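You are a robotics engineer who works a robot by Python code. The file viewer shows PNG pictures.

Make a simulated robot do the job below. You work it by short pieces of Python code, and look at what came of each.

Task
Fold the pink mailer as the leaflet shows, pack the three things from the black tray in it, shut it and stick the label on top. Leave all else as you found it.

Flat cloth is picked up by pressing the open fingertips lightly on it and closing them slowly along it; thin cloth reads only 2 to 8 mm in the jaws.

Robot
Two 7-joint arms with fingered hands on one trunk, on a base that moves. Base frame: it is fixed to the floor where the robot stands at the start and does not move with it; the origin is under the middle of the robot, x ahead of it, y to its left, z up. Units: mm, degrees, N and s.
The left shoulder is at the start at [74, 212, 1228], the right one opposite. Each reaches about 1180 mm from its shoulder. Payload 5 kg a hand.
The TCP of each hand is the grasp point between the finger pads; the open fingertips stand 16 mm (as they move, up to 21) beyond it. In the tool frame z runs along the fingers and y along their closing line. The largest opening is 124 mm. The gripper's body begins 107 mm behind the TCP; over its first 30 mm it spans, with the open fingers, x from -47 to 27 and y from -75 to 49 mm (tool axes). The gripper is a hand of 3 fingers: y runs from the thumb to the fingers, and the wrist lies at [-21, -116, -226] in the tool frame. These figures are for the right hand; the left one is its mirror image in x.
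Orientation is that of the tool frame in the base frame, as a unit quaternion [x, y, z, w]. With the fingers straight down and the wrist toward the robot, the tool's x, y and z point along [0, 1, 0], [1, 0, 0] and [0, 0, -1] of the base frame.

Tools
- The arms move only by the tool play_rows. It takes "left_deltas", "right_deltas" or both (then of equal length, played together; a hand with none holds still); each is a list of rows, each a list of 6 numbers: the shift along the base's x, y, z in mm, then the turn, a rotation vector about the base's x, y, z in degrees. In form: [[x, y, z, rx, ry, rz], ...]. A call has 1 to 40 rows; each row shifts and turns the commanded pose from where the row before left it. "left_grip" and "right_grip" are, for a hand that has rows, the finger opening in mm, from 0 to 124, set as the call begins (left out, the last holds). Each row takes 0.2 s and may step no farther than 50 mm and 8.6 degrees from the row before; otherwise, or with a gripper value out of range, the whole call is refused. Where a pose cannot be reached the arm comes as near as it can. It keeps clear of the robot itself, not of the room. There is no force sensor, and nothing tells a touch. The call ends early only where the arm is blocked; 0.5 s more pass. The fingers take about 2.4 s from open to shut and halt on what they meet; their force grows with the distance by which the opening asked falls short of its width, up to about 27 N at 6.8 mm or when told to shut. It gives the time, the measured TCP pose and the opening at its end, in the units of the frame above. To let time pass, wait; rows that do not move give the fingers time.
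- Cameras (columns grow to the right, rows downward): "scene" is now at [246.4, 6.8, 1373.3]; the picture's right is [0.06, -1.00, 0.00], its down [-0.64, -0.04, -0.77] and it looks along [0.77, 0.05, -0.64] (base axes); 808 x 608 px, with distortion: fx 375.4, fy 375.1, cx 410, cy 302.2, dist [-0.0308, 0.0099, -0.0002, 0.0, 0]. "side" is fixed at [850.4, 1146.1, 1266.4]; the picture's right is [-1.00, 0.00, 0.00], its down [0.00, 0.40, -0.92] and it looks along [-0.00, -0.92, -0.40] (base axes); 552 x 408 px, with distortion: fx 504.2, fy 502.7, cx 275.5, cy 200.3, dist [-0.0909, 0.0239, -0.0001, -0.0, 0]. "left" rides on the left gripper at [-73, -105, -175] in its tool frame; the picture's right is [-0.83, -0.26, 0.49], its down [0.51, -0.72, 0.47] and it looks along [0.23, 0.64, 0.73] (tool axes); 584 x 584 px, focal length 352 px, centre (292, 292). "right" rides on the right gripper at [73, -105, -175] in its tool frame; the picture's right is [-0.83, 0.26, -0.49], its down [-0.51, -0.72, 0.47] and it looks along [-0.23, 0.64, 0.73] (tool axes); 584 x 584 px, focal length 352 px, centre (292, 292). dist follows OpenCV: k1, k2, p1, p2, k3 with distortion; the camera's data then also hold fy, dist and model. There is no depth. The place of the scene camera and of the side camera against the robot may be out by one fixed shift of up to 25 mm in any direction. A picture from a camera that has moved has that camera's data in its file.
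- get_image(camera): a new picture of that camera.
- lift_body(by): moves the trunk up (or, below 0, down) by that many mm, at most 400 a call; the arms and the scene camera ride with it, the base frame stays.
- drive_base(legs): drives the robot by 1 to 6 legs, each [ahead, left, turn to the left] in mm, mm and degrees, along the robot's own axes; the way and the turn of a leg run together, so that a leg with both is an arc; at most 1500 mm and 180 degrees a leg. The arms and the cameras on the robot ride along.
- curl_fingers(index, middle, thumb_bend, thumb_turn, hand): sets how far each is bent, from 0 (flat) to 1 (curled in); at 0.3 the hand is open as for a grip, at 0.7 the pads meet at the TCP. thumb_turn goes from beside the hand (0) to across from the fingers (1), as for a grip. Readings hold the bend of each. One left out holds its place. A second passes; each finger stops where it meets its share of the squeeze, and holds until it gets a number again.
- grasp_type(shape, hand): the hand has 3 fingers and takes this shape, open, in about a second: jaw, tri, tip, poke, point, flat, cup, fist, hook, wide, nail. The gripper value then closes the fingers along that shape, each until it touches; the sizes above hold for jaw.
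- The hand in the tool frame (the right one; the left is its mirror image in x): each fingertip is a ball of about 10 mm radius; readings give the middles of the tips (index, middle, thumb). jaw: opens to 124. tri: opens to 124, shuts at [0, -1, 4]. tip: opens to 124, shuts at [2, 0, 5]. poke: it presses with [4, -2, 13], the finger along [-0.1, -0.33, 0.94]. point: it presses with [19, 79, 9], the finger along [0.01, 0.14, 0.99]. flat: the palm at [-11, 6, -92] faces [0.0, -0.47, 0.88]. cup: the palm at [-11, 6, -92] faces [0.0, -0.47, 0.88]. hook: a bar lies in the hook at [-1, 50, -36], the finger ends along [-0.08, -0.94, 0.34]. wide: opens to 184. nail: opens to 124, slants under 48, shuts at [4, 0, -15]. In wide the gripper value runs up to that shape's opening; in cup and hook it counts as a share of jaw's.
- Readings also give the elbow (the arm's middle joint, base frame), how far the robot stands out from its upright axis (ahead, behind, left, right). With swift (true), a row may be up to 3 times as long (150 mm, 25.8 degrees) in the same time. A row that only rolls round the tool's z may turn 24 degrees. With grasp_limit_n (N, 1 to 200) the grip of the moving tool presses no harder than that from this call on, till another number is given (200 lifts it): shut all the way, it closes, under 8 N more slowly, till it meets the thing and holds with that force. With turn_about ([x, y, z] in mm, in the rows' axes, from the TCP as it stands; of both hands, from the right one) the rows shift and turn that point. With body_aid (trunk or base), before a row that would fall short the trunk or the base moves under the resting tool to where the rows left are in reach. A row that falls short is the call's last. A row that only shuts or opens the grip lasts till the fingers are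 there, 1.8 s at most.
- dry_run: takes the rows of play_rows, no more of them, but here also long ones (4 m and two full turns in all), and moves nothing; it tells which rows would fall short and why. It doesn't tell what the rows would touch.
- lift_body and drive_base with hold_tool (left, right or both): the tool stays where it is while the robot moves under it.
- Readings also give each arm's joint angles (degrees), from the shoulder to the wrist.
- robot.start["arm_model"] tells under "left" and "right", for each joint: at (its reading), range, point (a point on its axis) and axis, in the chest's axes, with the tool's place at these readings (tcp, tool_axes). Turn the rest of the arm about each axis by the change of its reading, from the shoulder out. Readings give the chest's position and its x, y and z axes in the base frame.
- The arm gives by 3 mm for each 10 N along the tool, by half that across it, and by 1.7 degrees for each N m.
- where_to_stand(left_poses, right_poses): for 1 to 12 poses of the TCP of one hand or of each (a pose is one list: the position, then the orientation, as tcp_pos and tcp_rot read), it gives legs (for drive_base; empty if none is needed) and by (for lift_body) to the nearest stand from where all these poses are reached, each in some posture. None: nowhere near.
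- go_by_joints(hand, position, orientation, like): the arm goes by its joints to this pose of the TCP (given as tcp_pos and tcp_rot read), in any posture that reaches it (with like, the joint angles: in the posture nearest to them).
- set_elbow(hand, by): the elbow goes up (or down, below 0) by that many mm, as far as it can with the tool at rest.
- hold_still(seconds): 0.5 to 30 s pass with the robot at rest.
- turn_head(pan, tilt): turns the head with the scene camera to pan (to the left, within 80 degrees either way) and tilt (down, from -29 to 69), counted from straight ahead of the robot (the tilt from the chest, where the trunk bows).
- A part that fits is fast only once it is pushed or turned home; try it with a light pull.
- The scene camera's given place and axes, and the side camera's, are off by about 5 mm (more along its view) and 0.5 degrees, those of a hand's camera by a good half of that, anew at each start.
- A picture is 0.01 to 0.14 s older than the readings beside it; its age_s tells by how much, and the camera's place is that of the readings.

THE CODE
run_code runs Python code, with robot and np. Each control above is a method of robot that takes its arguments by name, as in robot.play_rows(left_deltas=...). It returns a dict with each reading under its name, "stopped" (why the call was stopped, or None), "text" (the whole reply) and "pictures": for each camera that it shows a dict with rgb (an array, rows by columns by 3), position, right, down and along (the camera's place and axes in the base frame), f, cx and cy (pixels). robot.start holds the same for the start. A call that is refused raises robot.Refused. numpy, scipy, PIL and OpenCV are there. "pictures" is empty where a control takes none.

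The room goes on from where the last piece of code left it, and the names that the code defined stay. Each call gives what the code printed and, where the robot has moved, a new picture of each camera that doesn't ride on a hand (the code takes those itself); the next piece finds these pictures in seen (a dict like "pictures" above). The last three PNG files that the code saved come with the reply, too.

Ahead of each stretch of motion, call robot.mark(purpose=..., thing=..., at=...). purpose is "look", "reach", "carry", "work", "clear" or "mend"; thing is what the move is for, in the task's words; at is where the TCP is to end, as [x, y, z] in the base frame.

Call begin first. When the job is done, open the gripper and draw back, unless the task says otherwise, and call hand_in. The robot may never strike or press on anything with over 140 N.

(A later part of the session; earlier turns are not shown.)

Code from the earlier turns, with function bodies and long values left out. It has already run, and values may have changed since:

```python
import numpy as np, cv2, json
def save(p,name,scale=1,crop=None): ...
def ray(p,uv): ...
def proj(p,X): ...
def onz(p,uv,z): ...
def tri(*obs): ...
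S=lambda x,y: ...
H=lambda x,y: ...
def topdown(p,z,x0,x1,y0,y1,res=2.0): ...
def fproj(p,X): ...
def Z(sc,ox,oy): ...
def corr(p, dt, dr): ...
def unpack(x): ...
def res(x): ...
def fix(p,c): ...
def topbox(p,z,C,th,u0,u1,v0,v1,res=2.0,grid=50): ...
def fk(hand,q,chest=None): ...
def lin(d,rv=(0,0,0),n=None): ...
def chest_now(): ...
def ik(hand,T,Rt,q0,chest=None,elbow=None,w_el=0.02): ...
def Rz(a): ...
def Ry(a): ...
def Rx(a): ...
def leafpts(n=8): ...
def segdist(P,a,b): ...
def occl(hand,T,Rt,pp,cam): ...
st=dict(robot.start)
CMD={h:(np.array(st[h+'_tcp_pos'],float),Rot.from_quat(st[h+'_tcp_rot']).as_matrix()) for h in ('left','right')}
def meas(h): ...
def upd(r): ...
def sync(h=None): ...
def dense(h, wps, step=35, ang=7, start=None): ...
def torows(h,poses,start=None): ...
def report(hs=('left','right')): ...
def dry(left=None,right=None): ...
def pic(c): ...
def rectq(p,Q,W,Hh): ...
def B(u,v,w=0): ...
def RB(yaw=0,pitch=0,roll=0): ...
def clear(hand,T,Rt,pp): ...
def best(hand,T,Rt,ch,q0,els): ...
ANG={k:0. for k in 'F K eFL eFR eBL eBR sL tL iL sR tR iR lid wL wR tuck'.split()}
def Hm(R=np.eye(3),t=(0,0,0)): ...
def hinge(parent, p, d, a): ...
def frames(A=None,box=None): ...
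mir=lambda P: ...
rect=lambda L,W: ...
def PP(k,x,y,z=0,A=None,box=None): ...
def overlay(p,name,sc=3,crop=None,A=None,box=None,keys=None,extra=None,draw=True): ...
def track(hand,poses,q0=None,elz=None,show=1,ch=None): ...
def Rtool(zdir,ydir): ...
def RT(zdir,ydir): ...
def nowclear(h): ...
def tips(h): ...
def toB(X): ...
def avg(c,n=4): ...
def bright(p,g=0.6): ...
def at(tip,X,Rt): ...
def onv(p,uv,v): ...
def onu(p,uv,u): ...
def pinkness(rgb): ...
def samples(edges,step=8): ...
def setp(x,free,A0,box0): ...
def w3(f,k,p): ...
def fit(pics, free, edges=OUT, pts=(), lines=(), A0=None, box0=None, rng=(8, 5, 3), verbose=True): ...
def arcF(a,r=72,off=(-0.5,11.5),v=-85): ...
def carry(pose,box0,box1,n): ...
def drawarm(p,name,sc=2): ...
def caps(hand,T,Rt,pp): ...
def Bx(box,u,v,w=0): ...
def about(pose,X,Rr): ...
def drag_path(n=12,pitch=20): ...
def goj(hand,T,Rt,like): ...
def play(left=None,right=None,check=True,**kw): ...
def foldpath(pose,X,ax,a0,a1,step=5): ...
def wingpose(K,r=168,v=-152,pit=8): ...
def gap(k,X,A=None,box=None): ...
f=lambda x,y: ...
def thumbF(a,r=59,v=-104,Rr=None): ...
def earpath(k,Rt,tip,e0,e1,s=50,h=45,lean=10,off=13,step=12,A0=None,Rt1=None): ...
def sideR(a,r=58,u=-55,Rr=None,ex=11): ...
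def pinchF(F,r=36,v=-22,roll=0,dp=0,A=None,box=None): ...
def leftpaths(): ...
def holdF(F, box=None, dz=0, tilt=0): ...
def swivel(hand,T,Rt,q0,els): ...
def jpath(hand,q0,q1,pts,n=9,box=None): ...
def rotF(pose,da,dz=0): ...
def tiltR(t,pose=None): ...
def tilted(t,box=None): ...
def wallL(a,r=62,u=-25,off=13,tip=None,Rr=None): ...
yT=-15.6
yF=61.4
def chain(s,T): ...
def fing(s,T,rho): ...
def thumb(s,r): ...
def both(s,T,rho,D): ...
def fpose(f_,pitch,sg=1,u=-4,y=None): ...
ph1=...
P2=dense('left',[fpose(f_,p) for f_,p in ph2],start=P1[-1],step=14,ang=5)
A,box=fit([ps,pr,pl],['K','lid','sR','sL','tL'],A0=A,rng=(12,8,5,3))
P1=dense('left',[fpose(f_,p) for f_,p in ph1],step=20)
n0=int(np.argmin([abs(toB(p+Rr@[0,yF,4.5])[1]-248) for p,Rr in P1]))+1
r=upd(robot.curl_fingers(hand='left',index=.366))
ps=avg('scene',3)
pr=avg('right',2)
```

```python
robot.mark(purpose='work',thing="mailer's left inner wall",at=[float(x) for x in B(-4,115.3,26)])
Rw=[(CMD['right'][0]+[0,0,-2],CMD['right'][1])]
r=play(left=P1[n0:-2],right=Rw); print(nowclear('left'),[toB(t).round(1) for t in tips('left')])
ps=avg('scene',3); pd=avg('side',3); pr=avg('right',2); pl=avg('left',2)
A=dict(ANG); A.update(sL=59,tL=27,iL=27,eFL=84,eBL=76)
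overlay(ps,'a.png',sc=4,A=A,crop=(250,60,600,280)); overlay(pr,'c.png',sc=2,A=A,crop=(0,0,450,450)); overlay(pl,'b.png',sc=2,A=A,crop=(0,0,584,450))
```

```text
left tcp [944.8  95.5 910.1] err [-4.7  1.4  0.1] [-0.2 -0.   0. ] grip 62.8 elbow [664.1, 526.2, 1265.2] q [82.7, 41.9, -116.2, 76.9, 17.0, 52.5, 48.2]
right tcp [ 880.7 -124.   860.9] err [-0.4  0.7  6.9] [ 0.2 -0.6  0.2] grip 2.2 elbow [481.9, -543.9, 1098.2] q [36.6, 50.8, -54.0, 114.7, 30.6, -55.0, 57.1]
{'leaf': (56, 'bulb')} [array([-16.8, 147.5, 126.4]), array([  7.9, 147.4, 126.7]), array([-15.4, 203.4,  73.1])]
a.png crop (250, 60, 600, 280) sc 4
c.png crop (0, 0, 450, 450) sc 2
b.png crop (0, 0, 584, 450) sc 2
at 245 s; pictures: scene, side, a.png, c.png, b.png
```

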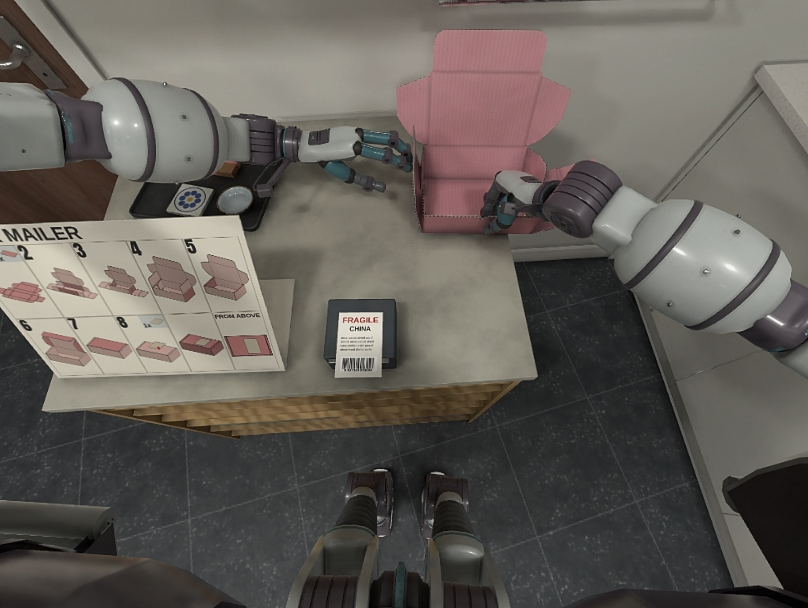

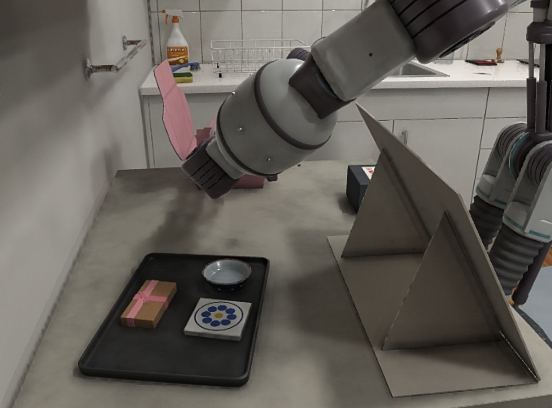

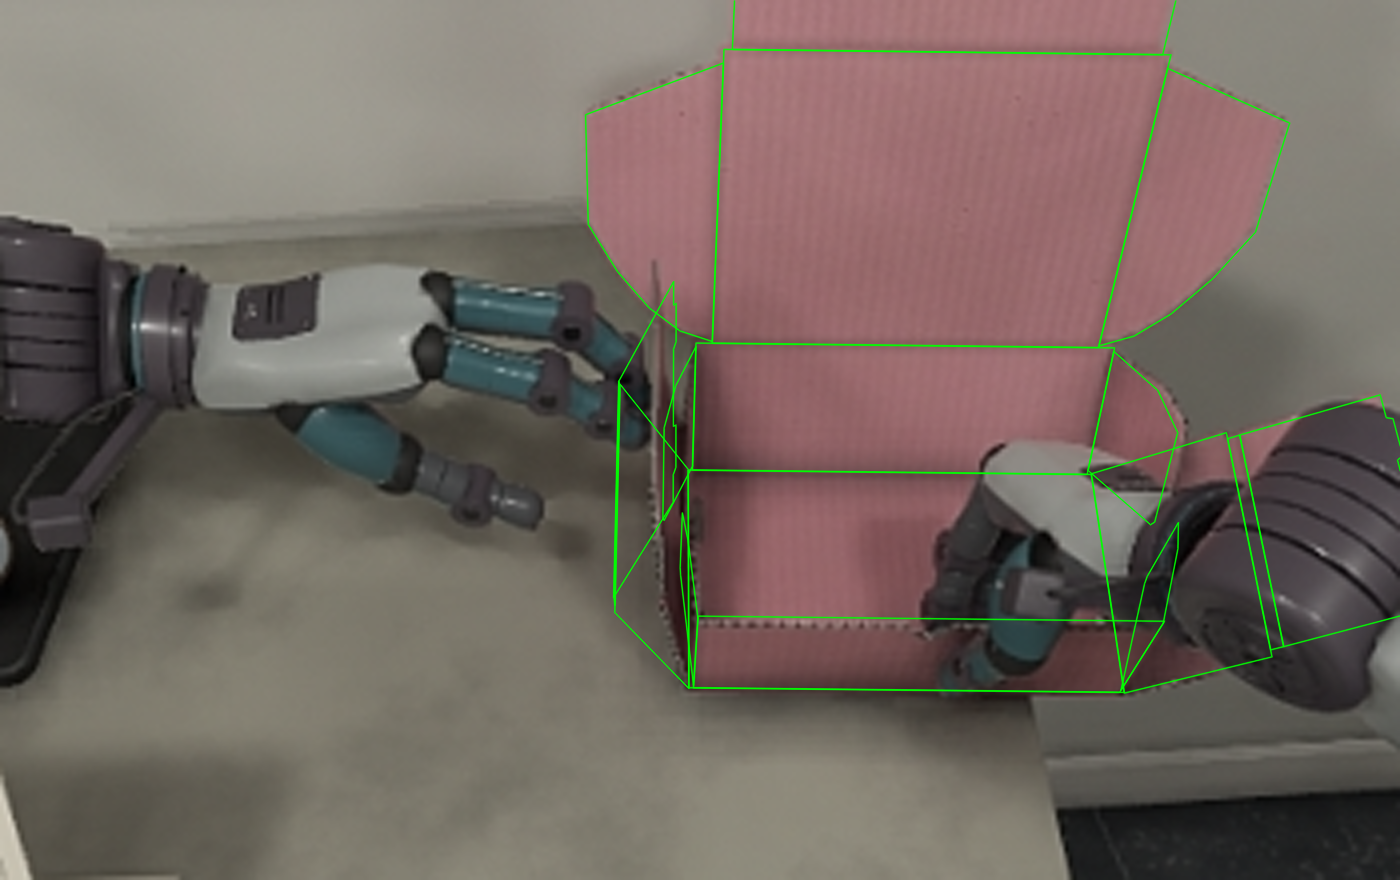

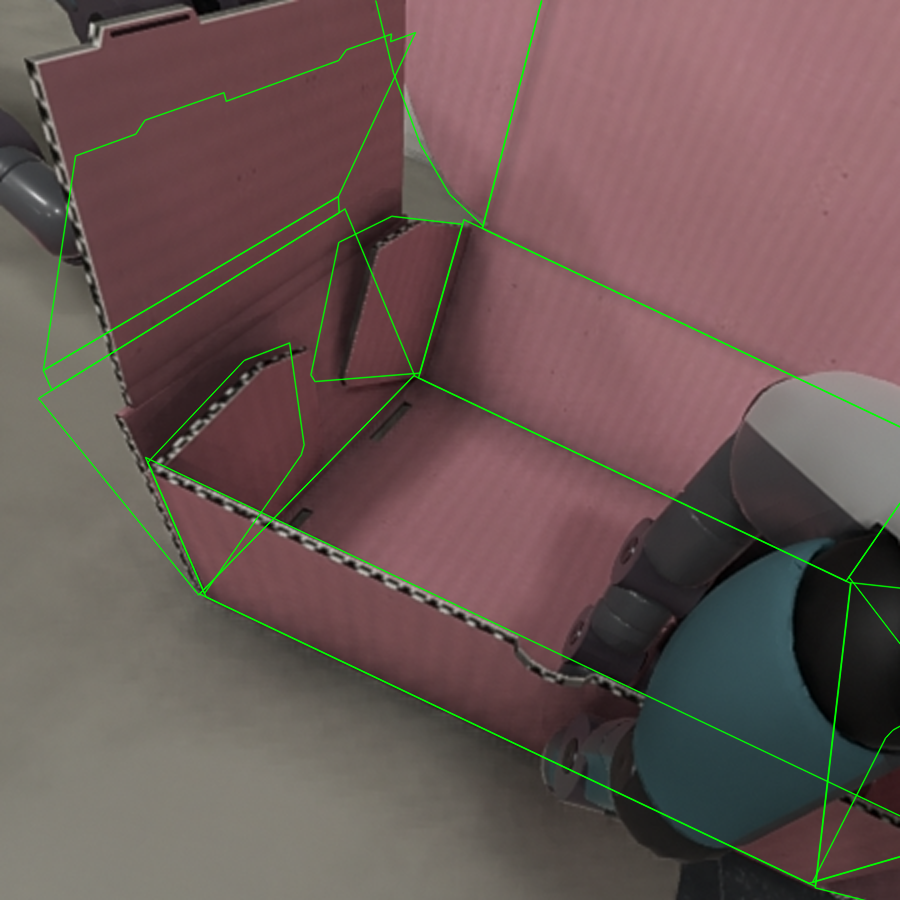

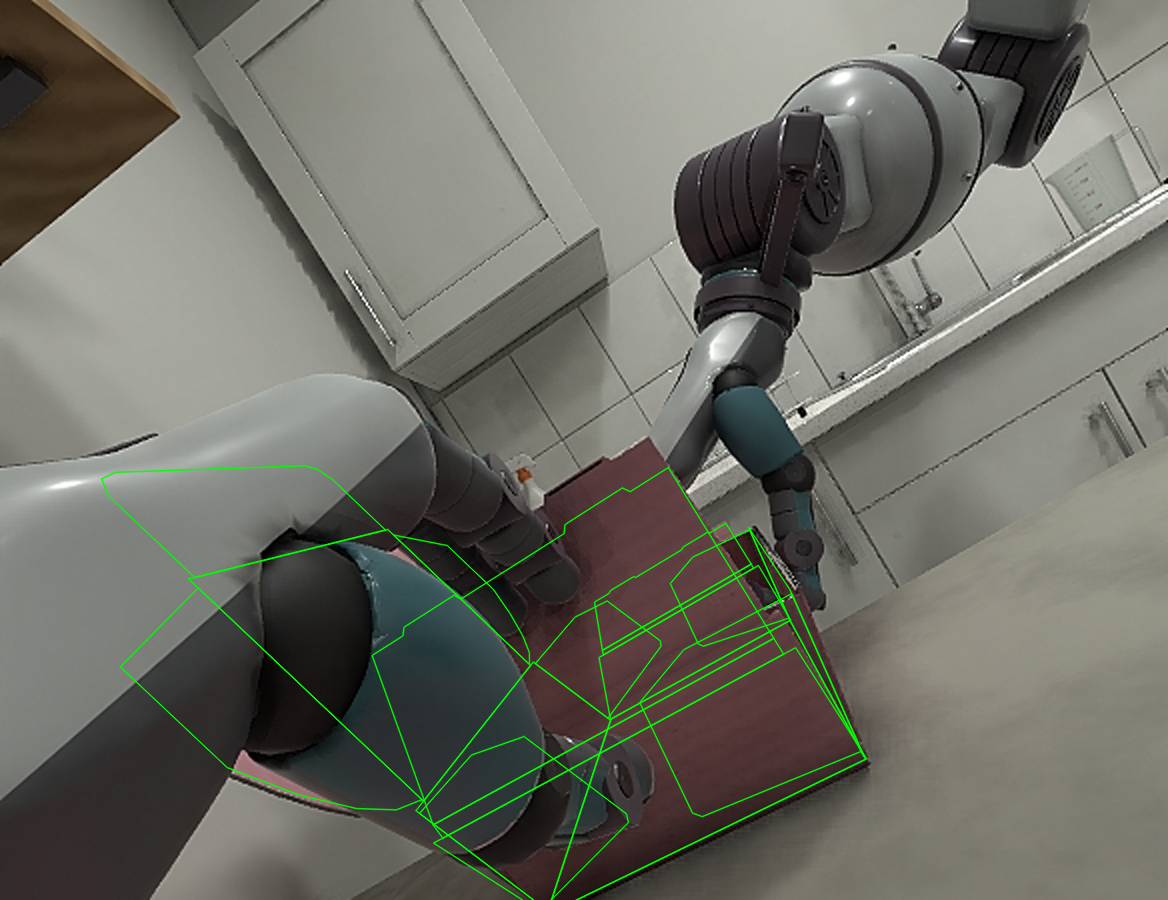

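```python
def arc(seq,pmax=44,D=None):
    D=D or (yF-yT); out=[]
    for s,T,rho in seq:
        f_,t,r_,p=both(s,T,rho,D); p=min(pmax,p) if r_<75 else pmax
        th_=f_+D*np.array([np.cos(np.radians(p)),-np.sin(np.radians(p))]); print(s,T,f_.round(0),th_.round(0),round(r_),round(p,1)); out.append((f_,p))
    return out
a1=arc([(85,12,48),(89,20,50),(91,32,52),(91,45,54),(91,58,55),(90,70,55),(89,82,55),(88,92,55)])
Pa=dense('left',[fpose(f_,p,u=0) for f_,p in a1],step=15,ang=6)
o=track('left',Pa,show=3)
r=play(left=Pa); print(nowclear('left'),[toB(t).round(1) for t in tips('left')]); report(['right'])
ps=avg('scene',3); pd=avg('side',3); pr=avg('right',2); pl=avg('left',2)
A=dict(ANG); A.update(sL=88,tL=46,iL=46,eFL=90,eBL=90,K=72)
overlay(ps,'a.png',sc=4,A=A,crop=(250,60,600,280)); overlay(pr,'c.png',sc=2.5,A=A,crop=(0,0,450,400)); overlay(pl,'b.png',sc=2,A=A,crop=(0,100,584,550))
```

```text
85 12 [130. 130.] [186.  77.] 56 44
89 20 [113. 132.] [169.  79.] 59 44
91 32 [ 97. 131.] [152.  78.] 62 44
91 45 [ 84. 127.] [139.  73.] 65 44
91 58 [ 73. 119.] [129.  66.] 67 43.2
90 70 [ 67. 110.] [130.  65.] 66 35.2
89 82 [ 63. 100.] [131.  64.] 65 28.1
88 92 [62. 91.] [132.  60.] 61 23.9
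0 [952.  87. 912.] [  83.   41. -116.   76.   16.   52.   49.] 0.0 [ 667.  521. 1261.] {'leaf': (62, 'bulb')}
3 [955.  62. 916.] [  83.   39. -115.   77.   16.   50.   50.] 0.0 [ 675.  511. 1259.] {'leaf': (66, 'bulb')}
6 [956.  32. 910.] [  82.   37. -114.   76.   17.   48.   50.] 0.0 [ 683.  495. 1250.] {'leaf': (66, 'bulb')}
9 [957.  21. 901.] [  86.   36. -117.   79.   10.   40.   57.] 0.0 [ 696.  486. 1273.] {'leaf': (76, 'bulb')}
12 [957.  21. 893.] [  92.   33. -122.   82.    1.   32.   68.] 0.0 [ 713.  471. 1312.] {'leaf': (96, 'bulb')}
left tcp [955.4  23.3 896.6] err [-1.4  2.3  3.3] [-1.2 -0.3  0.6] grip 63.7 elbow [721.8, 462.9, 1329.5] q [94.3, 32.5, -127.3, 82.8, 11.5, 32.1, 59.8]
{'leaf': (100, 'bulb')} [array([-10.1,  64. ,  95.4]), array([13.7, 60.6, 95.8]), array([ -8.2, 134.9,  63.3])]
right tcp [ 880.5 -124.   860.6] err [-0.6  0.7  6.6] [ 0.2 -0.6  0.2] grip 2.6 elbow [483.8, -543.5, 1101.6] q [36.4, 50.8, -54.1, 114.5, 30.5, -54.8, 57.1]
a.png crop (250, 60, 600, 280) sc 4
c.png crop (0, 0, 450, 400) sc 2.5
b.png crop (0, 100, 584, 550) sc 2
at 249 s; pictures: scene, side, a.png, c.png, b.png
```

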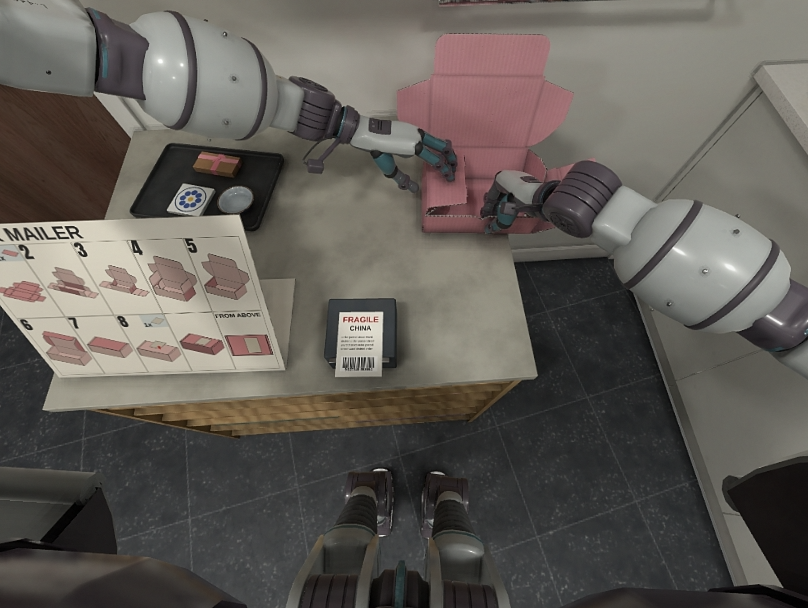

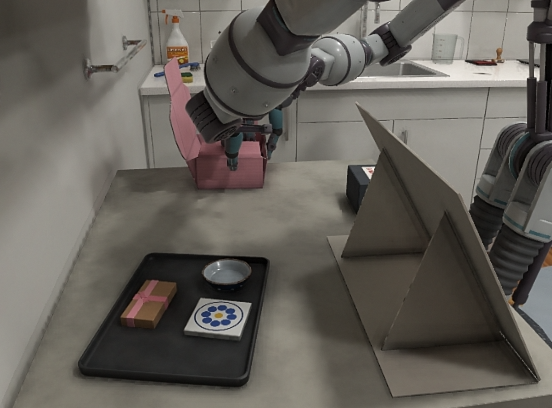

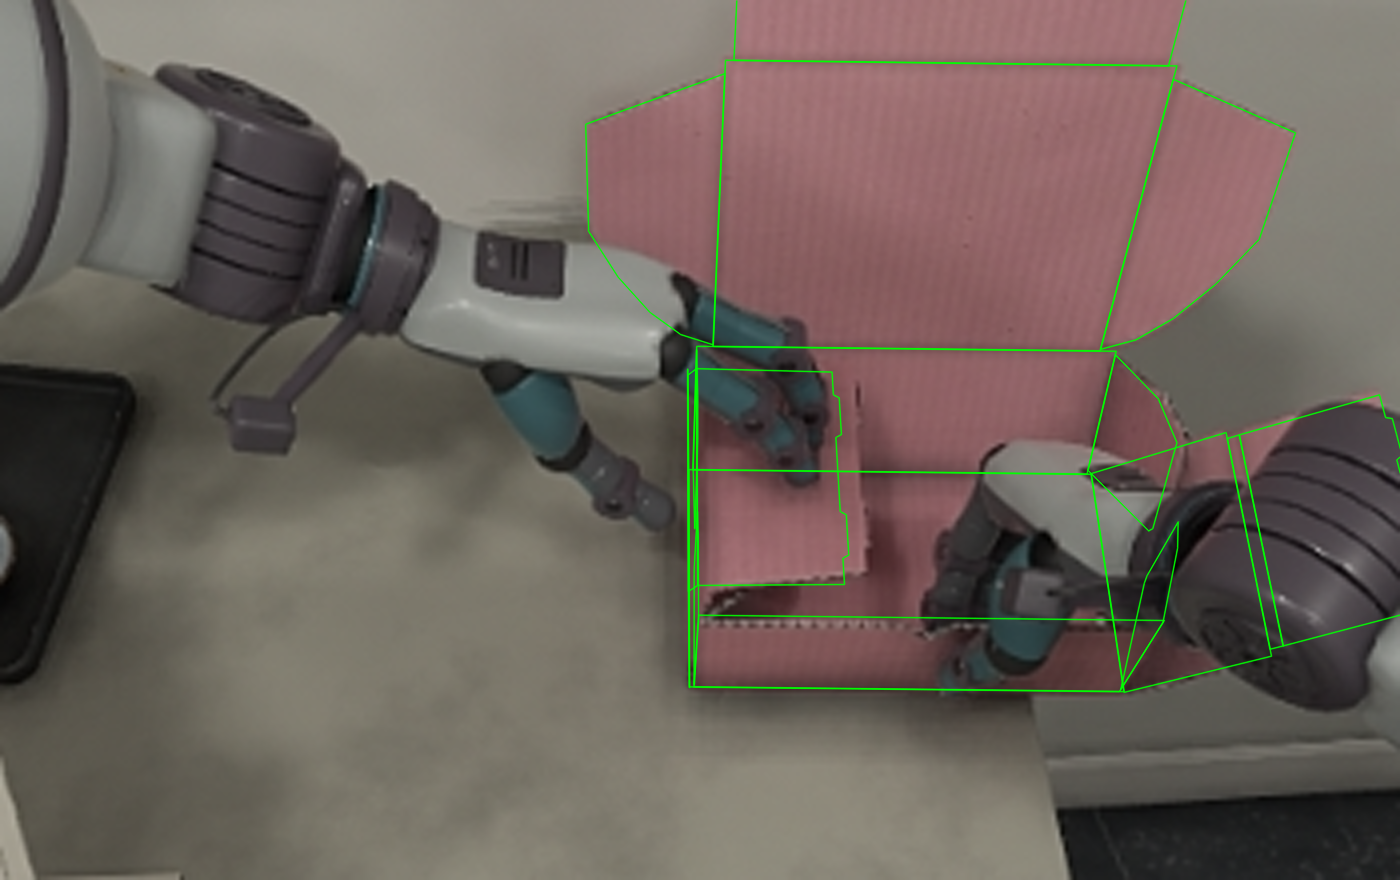

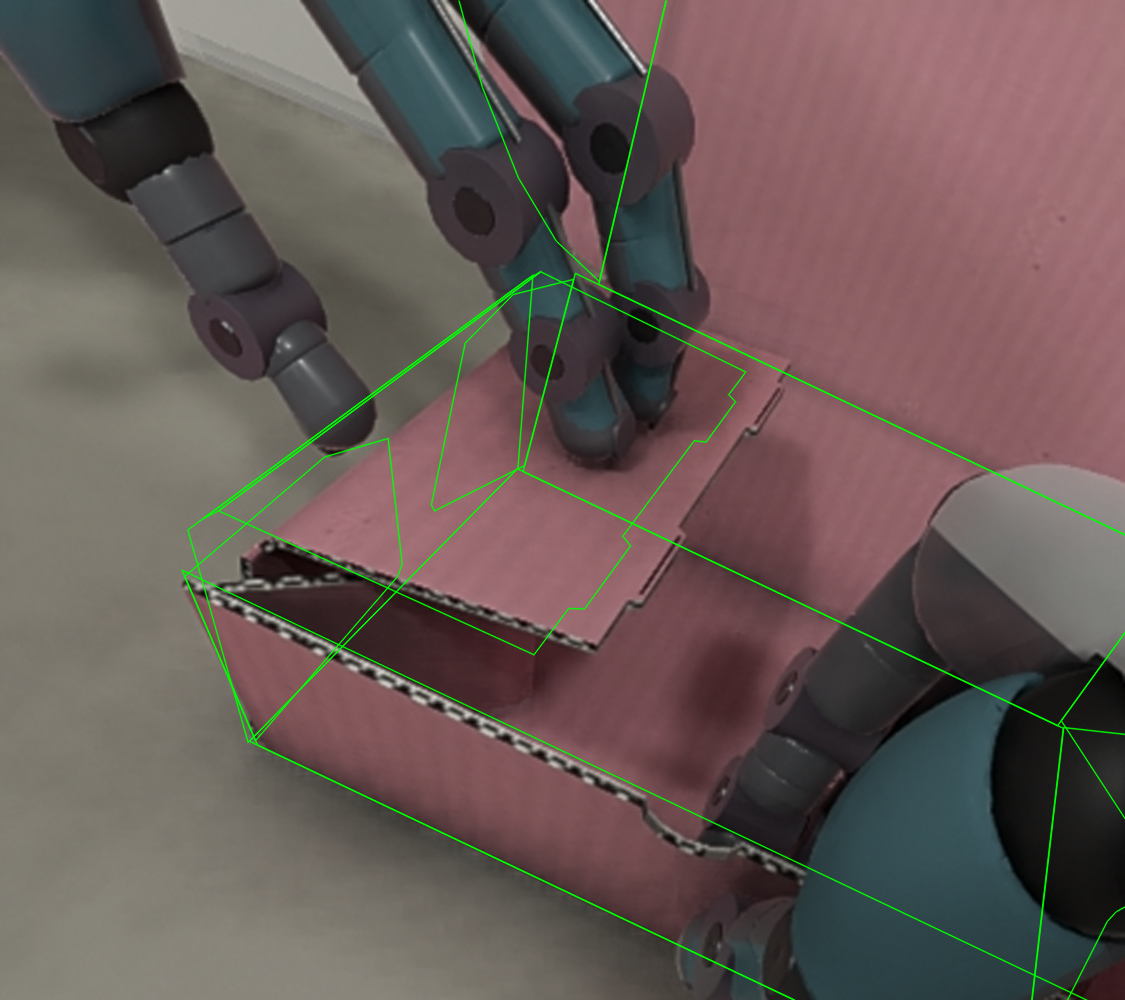

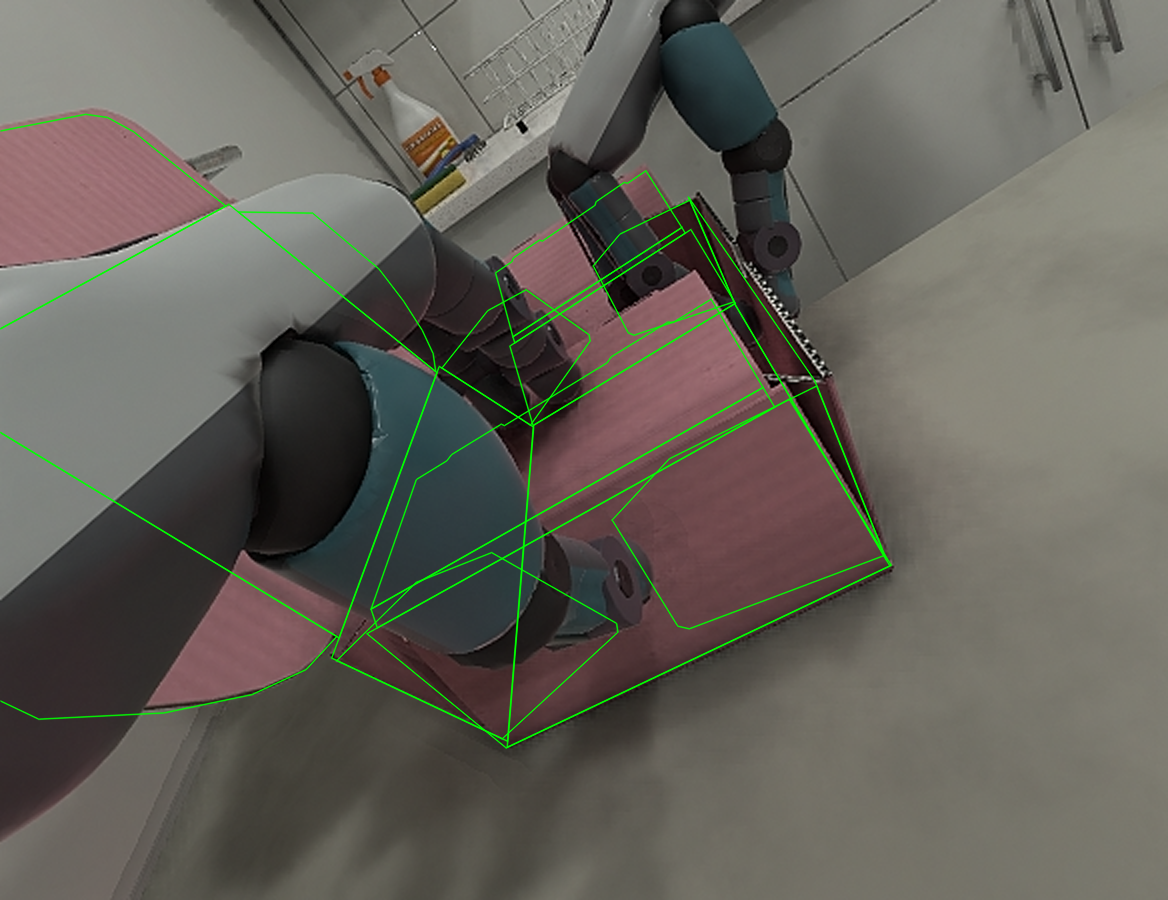

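```python
s_=lambda x,y:((x+.5)/2.5-.5,(y+.5)/2.5-.5)
pts=[(pr,'sL',(76,77.5),s_(245,562)),(pr,'iL',(73,71.5),s_(597,648)),(pr,'iL',(73,-71.5),s_(789,362)),(pr,'iL',(0,73),s_(268,544)),
 (pl,'iL',(73,71.5),(695/2,100+271/2)),(pl,'sL',(76,77.5),(782/2,100+390/2)),(pr,'F',(74.5,-116),s_(188,586))]
A0=dict(A); A0.update(sL=97,tL=40,iL=40)
A,box=fit([],['sL','tL','iL','F'],A0=A0,edges={},pts=pts,rng=(3,))
print(gap('iL',tips('left'),A).round(1),gap('sL',tips('left'),A).round(1),st['left_fingertips'])
A['eFL']=135;A['eBL']=115
overlay(pr,'c.png',sc=4,A=A,crop=(50,80,350,320))
```

```text
pose [962.3 -98.5 823. ] 2.6 {'sL': 98.0, 'tL': 33.4, 'iL': 41.0, 'F': 83.6} rms 1.83 []
[-0.4 -1.4 -1.6  1.2  0.3  0.1  2.3 -2.2 -1.1 -1.2 -2.6 -5.8 -1.4 -7.6]
[[ 41.4  10.1  -9.9]
 [ 44.7 -13.7  -9.9]
 [-33.1   8.2  12.6]] [[102.   10.1  40.8]
 [102.9 -13.7  44. ]
 [ 60.4   8.2 -25. ]] [[-9.3, 61.7, 4.8], [14.4, 65.1, 6.0], [-6.8, -16.1, 3.8]]
c.png crop (50, 80, 350, 320) sc 4
at 249 s; pictures: c.png
```

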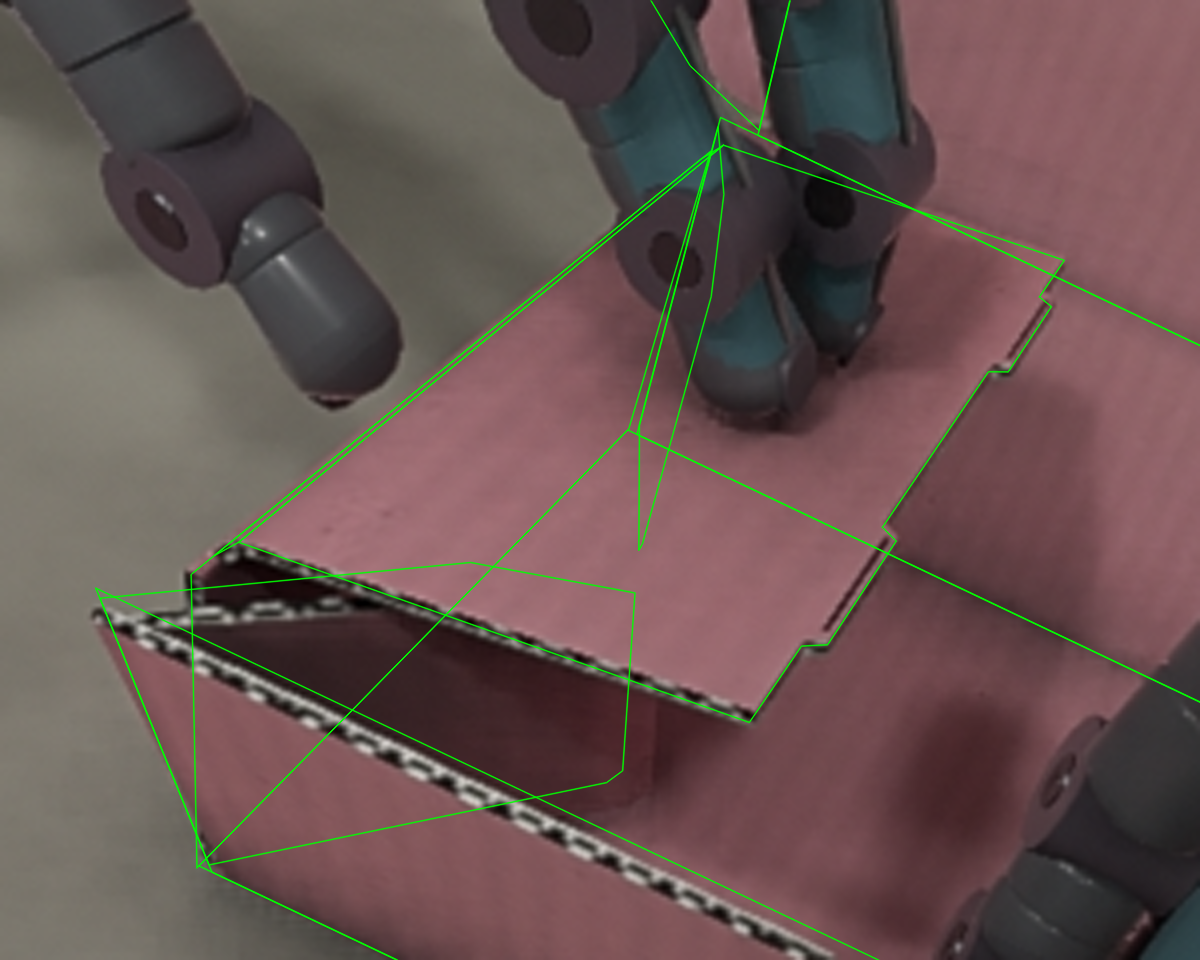

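```python
print(fing(98,74,43))
seq=[(fing(94,78,43),24),(fing(90,83,43),24),(fing(86,90,43),24)]; print(seq)
Pb=[fpose(f_,p,u=0) for f_,p in seq]
r=play(left=Pb); print([toB(t).round(1) for t in tips('left')],st['left_fingertips'])
ps=avg('scene',3); pd=avg('side',3); pr=avg('right',2); pl=avg('left',2)
A=dict(ANG); A.update(sL=88,tL=40,iL=46,eFL=90,eBL=90,K=72,F=82)
overlay(ps,'a.png',sc=6,A=A,crop=(350,100,560,260)); m1=overlay(pr,'c.png',sc=4,A=A,crop=(50,80,350,320)); overlay(pl,'b.png',sc=2,A=A,crop=(0,100,584,550))
```

```text
[62.3 96.1]
[(array([67.8, 96.8]), 24), (array([72.9, 96.4]), 24), (array([77.4, 94.1]), 24)]
left tcp [954.   36.2 899. ] err [-2.1 -0.5  2.8] [-0.6 -0.3  0.4] grip 64.5 elbow [718.9, 470.4, 1335.1] q [95.8, 33.3, -129.0, 83.5, 12.4, 32.7, 58.9]
[array([-10.7,  74.6,  97.7]), array([10.6, 74.6, 95.9]), array([ -9. , 147.9,  65.8])] [[-8.9, 63.9, 5.3], [12.4, 63.2, 7.1], [-6.8, -16.1, 3.8]]
a.png crop (350, 100, 560, 260) sc 6
c.png crop (50, 80, 350, 320) sc 4
b.png crop (0, 100, 584, 550) sc 2
at 250 s; pictures: scene, side, a.png, c.png, b.png
```

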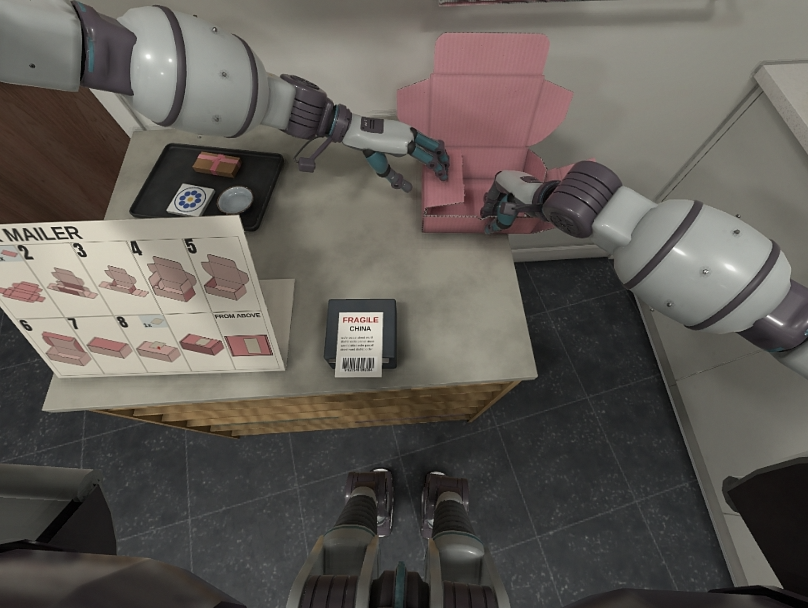

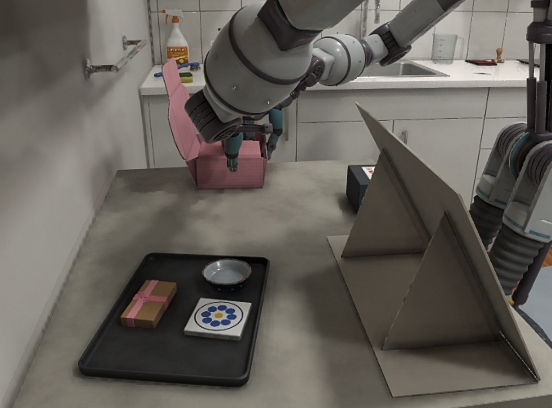

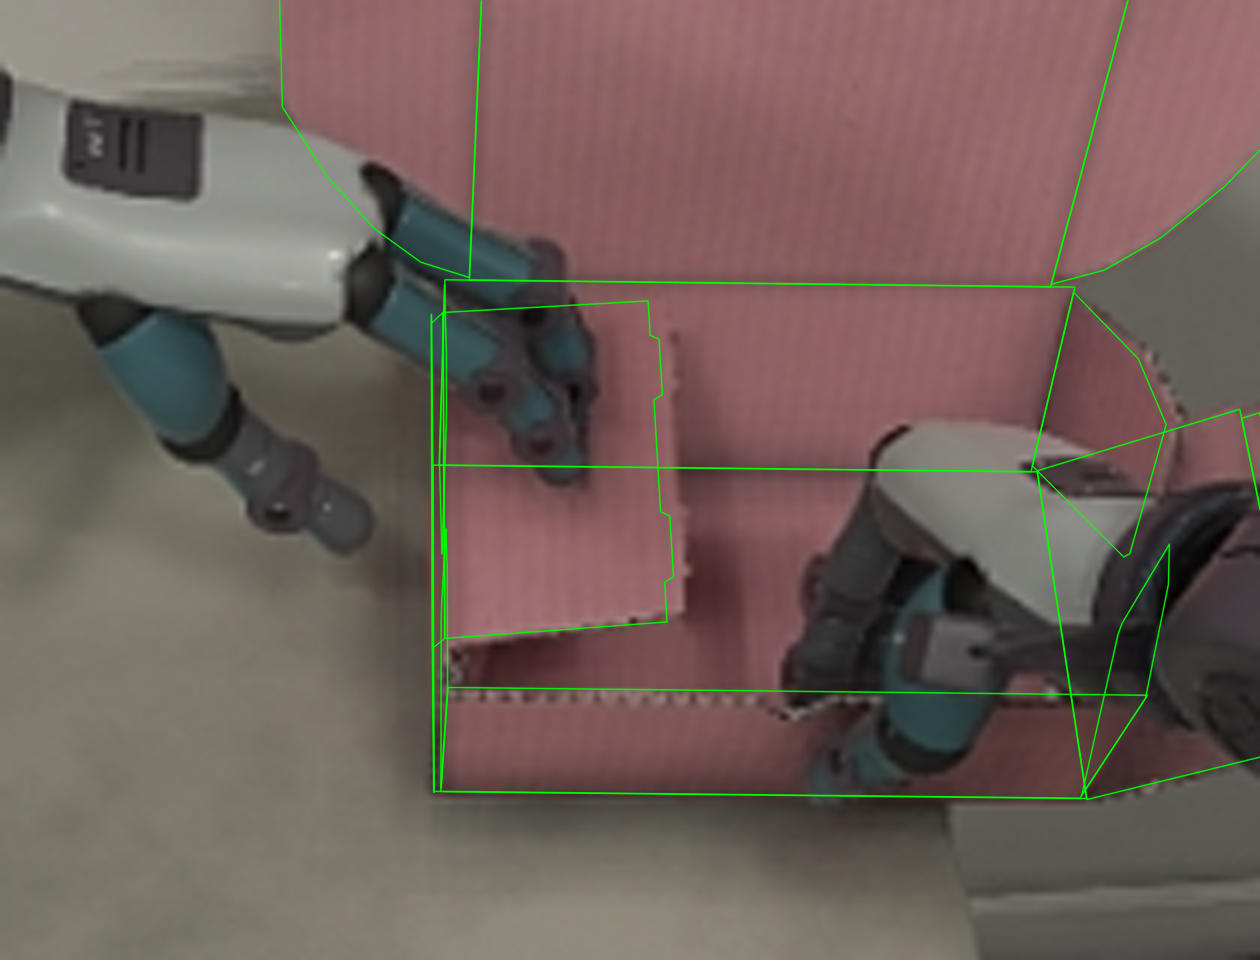

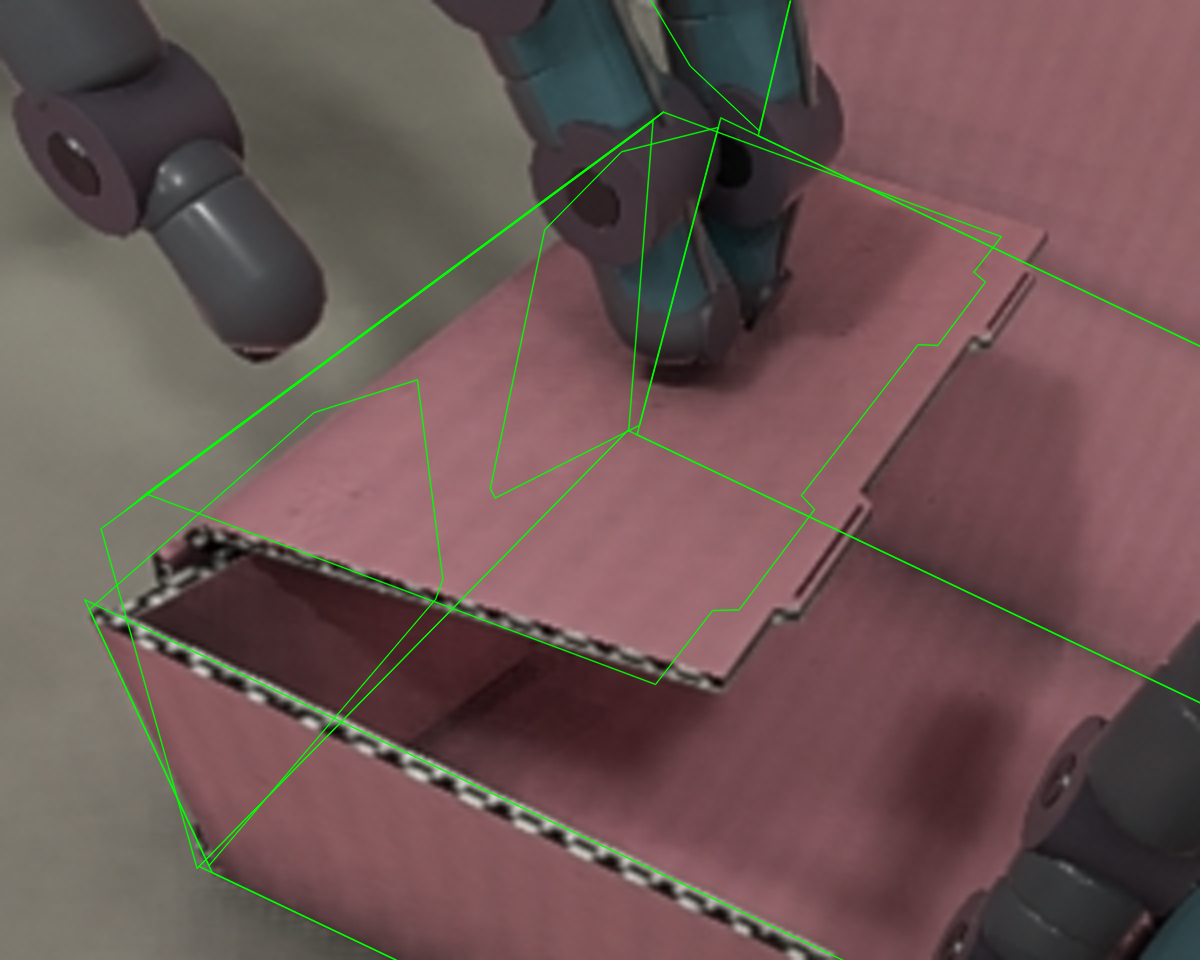

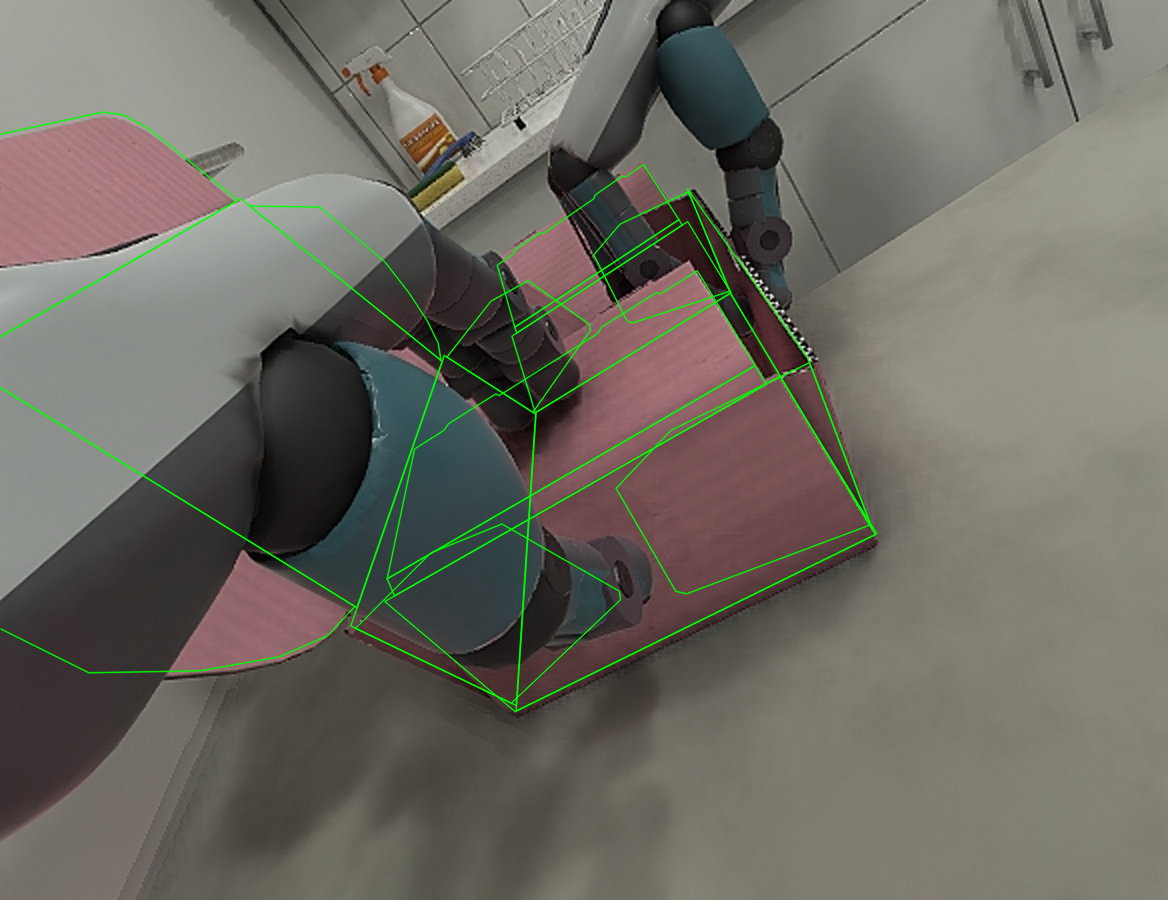

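```python
seq=[(fing(92,90,36),24),(fing(90,100,38),24),(fing(89,107,42),24),(fing(88,112,48),23.5),(fing(88,116,55),22.5)]; print(seq)
Pb=[fpose(f_+[0,-1.5],p,u=1) for f_,p in seq]
r=play(left=Pb); print([toB(t).round(1) for t in tips('left')],st['left_fingertips']); report(['right'])
ps=avg('scene',3); pd=avg('side',3); pr=avg('right',2); pl=avg('left',2)
A=dict(ANG); A.update(sL=88,tL=56,iL=60,eFL=90,eBL=90,K=76,F=82)
overlay(ps,'a.png',sc=6,A=A,crop=(350,100,560,260)); m1=overlay(pr,'c.png',sc=4,A=A,crop=(50,80,350,320)); overlay(pl,'b.png',sc=2,A=A,crop=(0,100,584,550))
```

```text
[(array([74.7, 89.5]), 24), (array([74.1, 83.8]), 24), (array([71.2, 78.3]), 24), (array([66.9, 73.1]), 23.5), (array([60.9, 66.6]), 22.5)]
left tcp [958.5  23.6 887.7] err [ 0.7  2.8 18.9] [-4.4 -1.   0.9] grip 62.2 elbow [717.4, 467.7, 1312.2] q [92.0, 32.4, -126.0, 80.7, 13.2, 33.6, 56.8]
[array([-4.8, 65.7, 87.8]), array([16.1, 64.8, 90.9]), array([ -5.1, 134.7,  53.9])] [[-7.1, 60.7, 4.9], [13.8, 63.1, 2.9], [-6.8, -16.1, 3.8]]
right tcp [ 880.  -122.6  860.3] err [-1.1  2.1  6.3] [-0.1 -0.6 -0. ] grip 2.4 elbow [480.9, -542.9, 1099.7] q [36.4, 50.8, -54.1, 114.5, 30.4, -54.8, 57.1]
a.png crop (350, 100, 560, 260) sc 6
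c.png crop (50, 80, 350, 320) sc 4
b.png crop (0, 100, 584, 550) sc 2
at 251 s; pictures: scene, side, a.png, c.png, b.png
```

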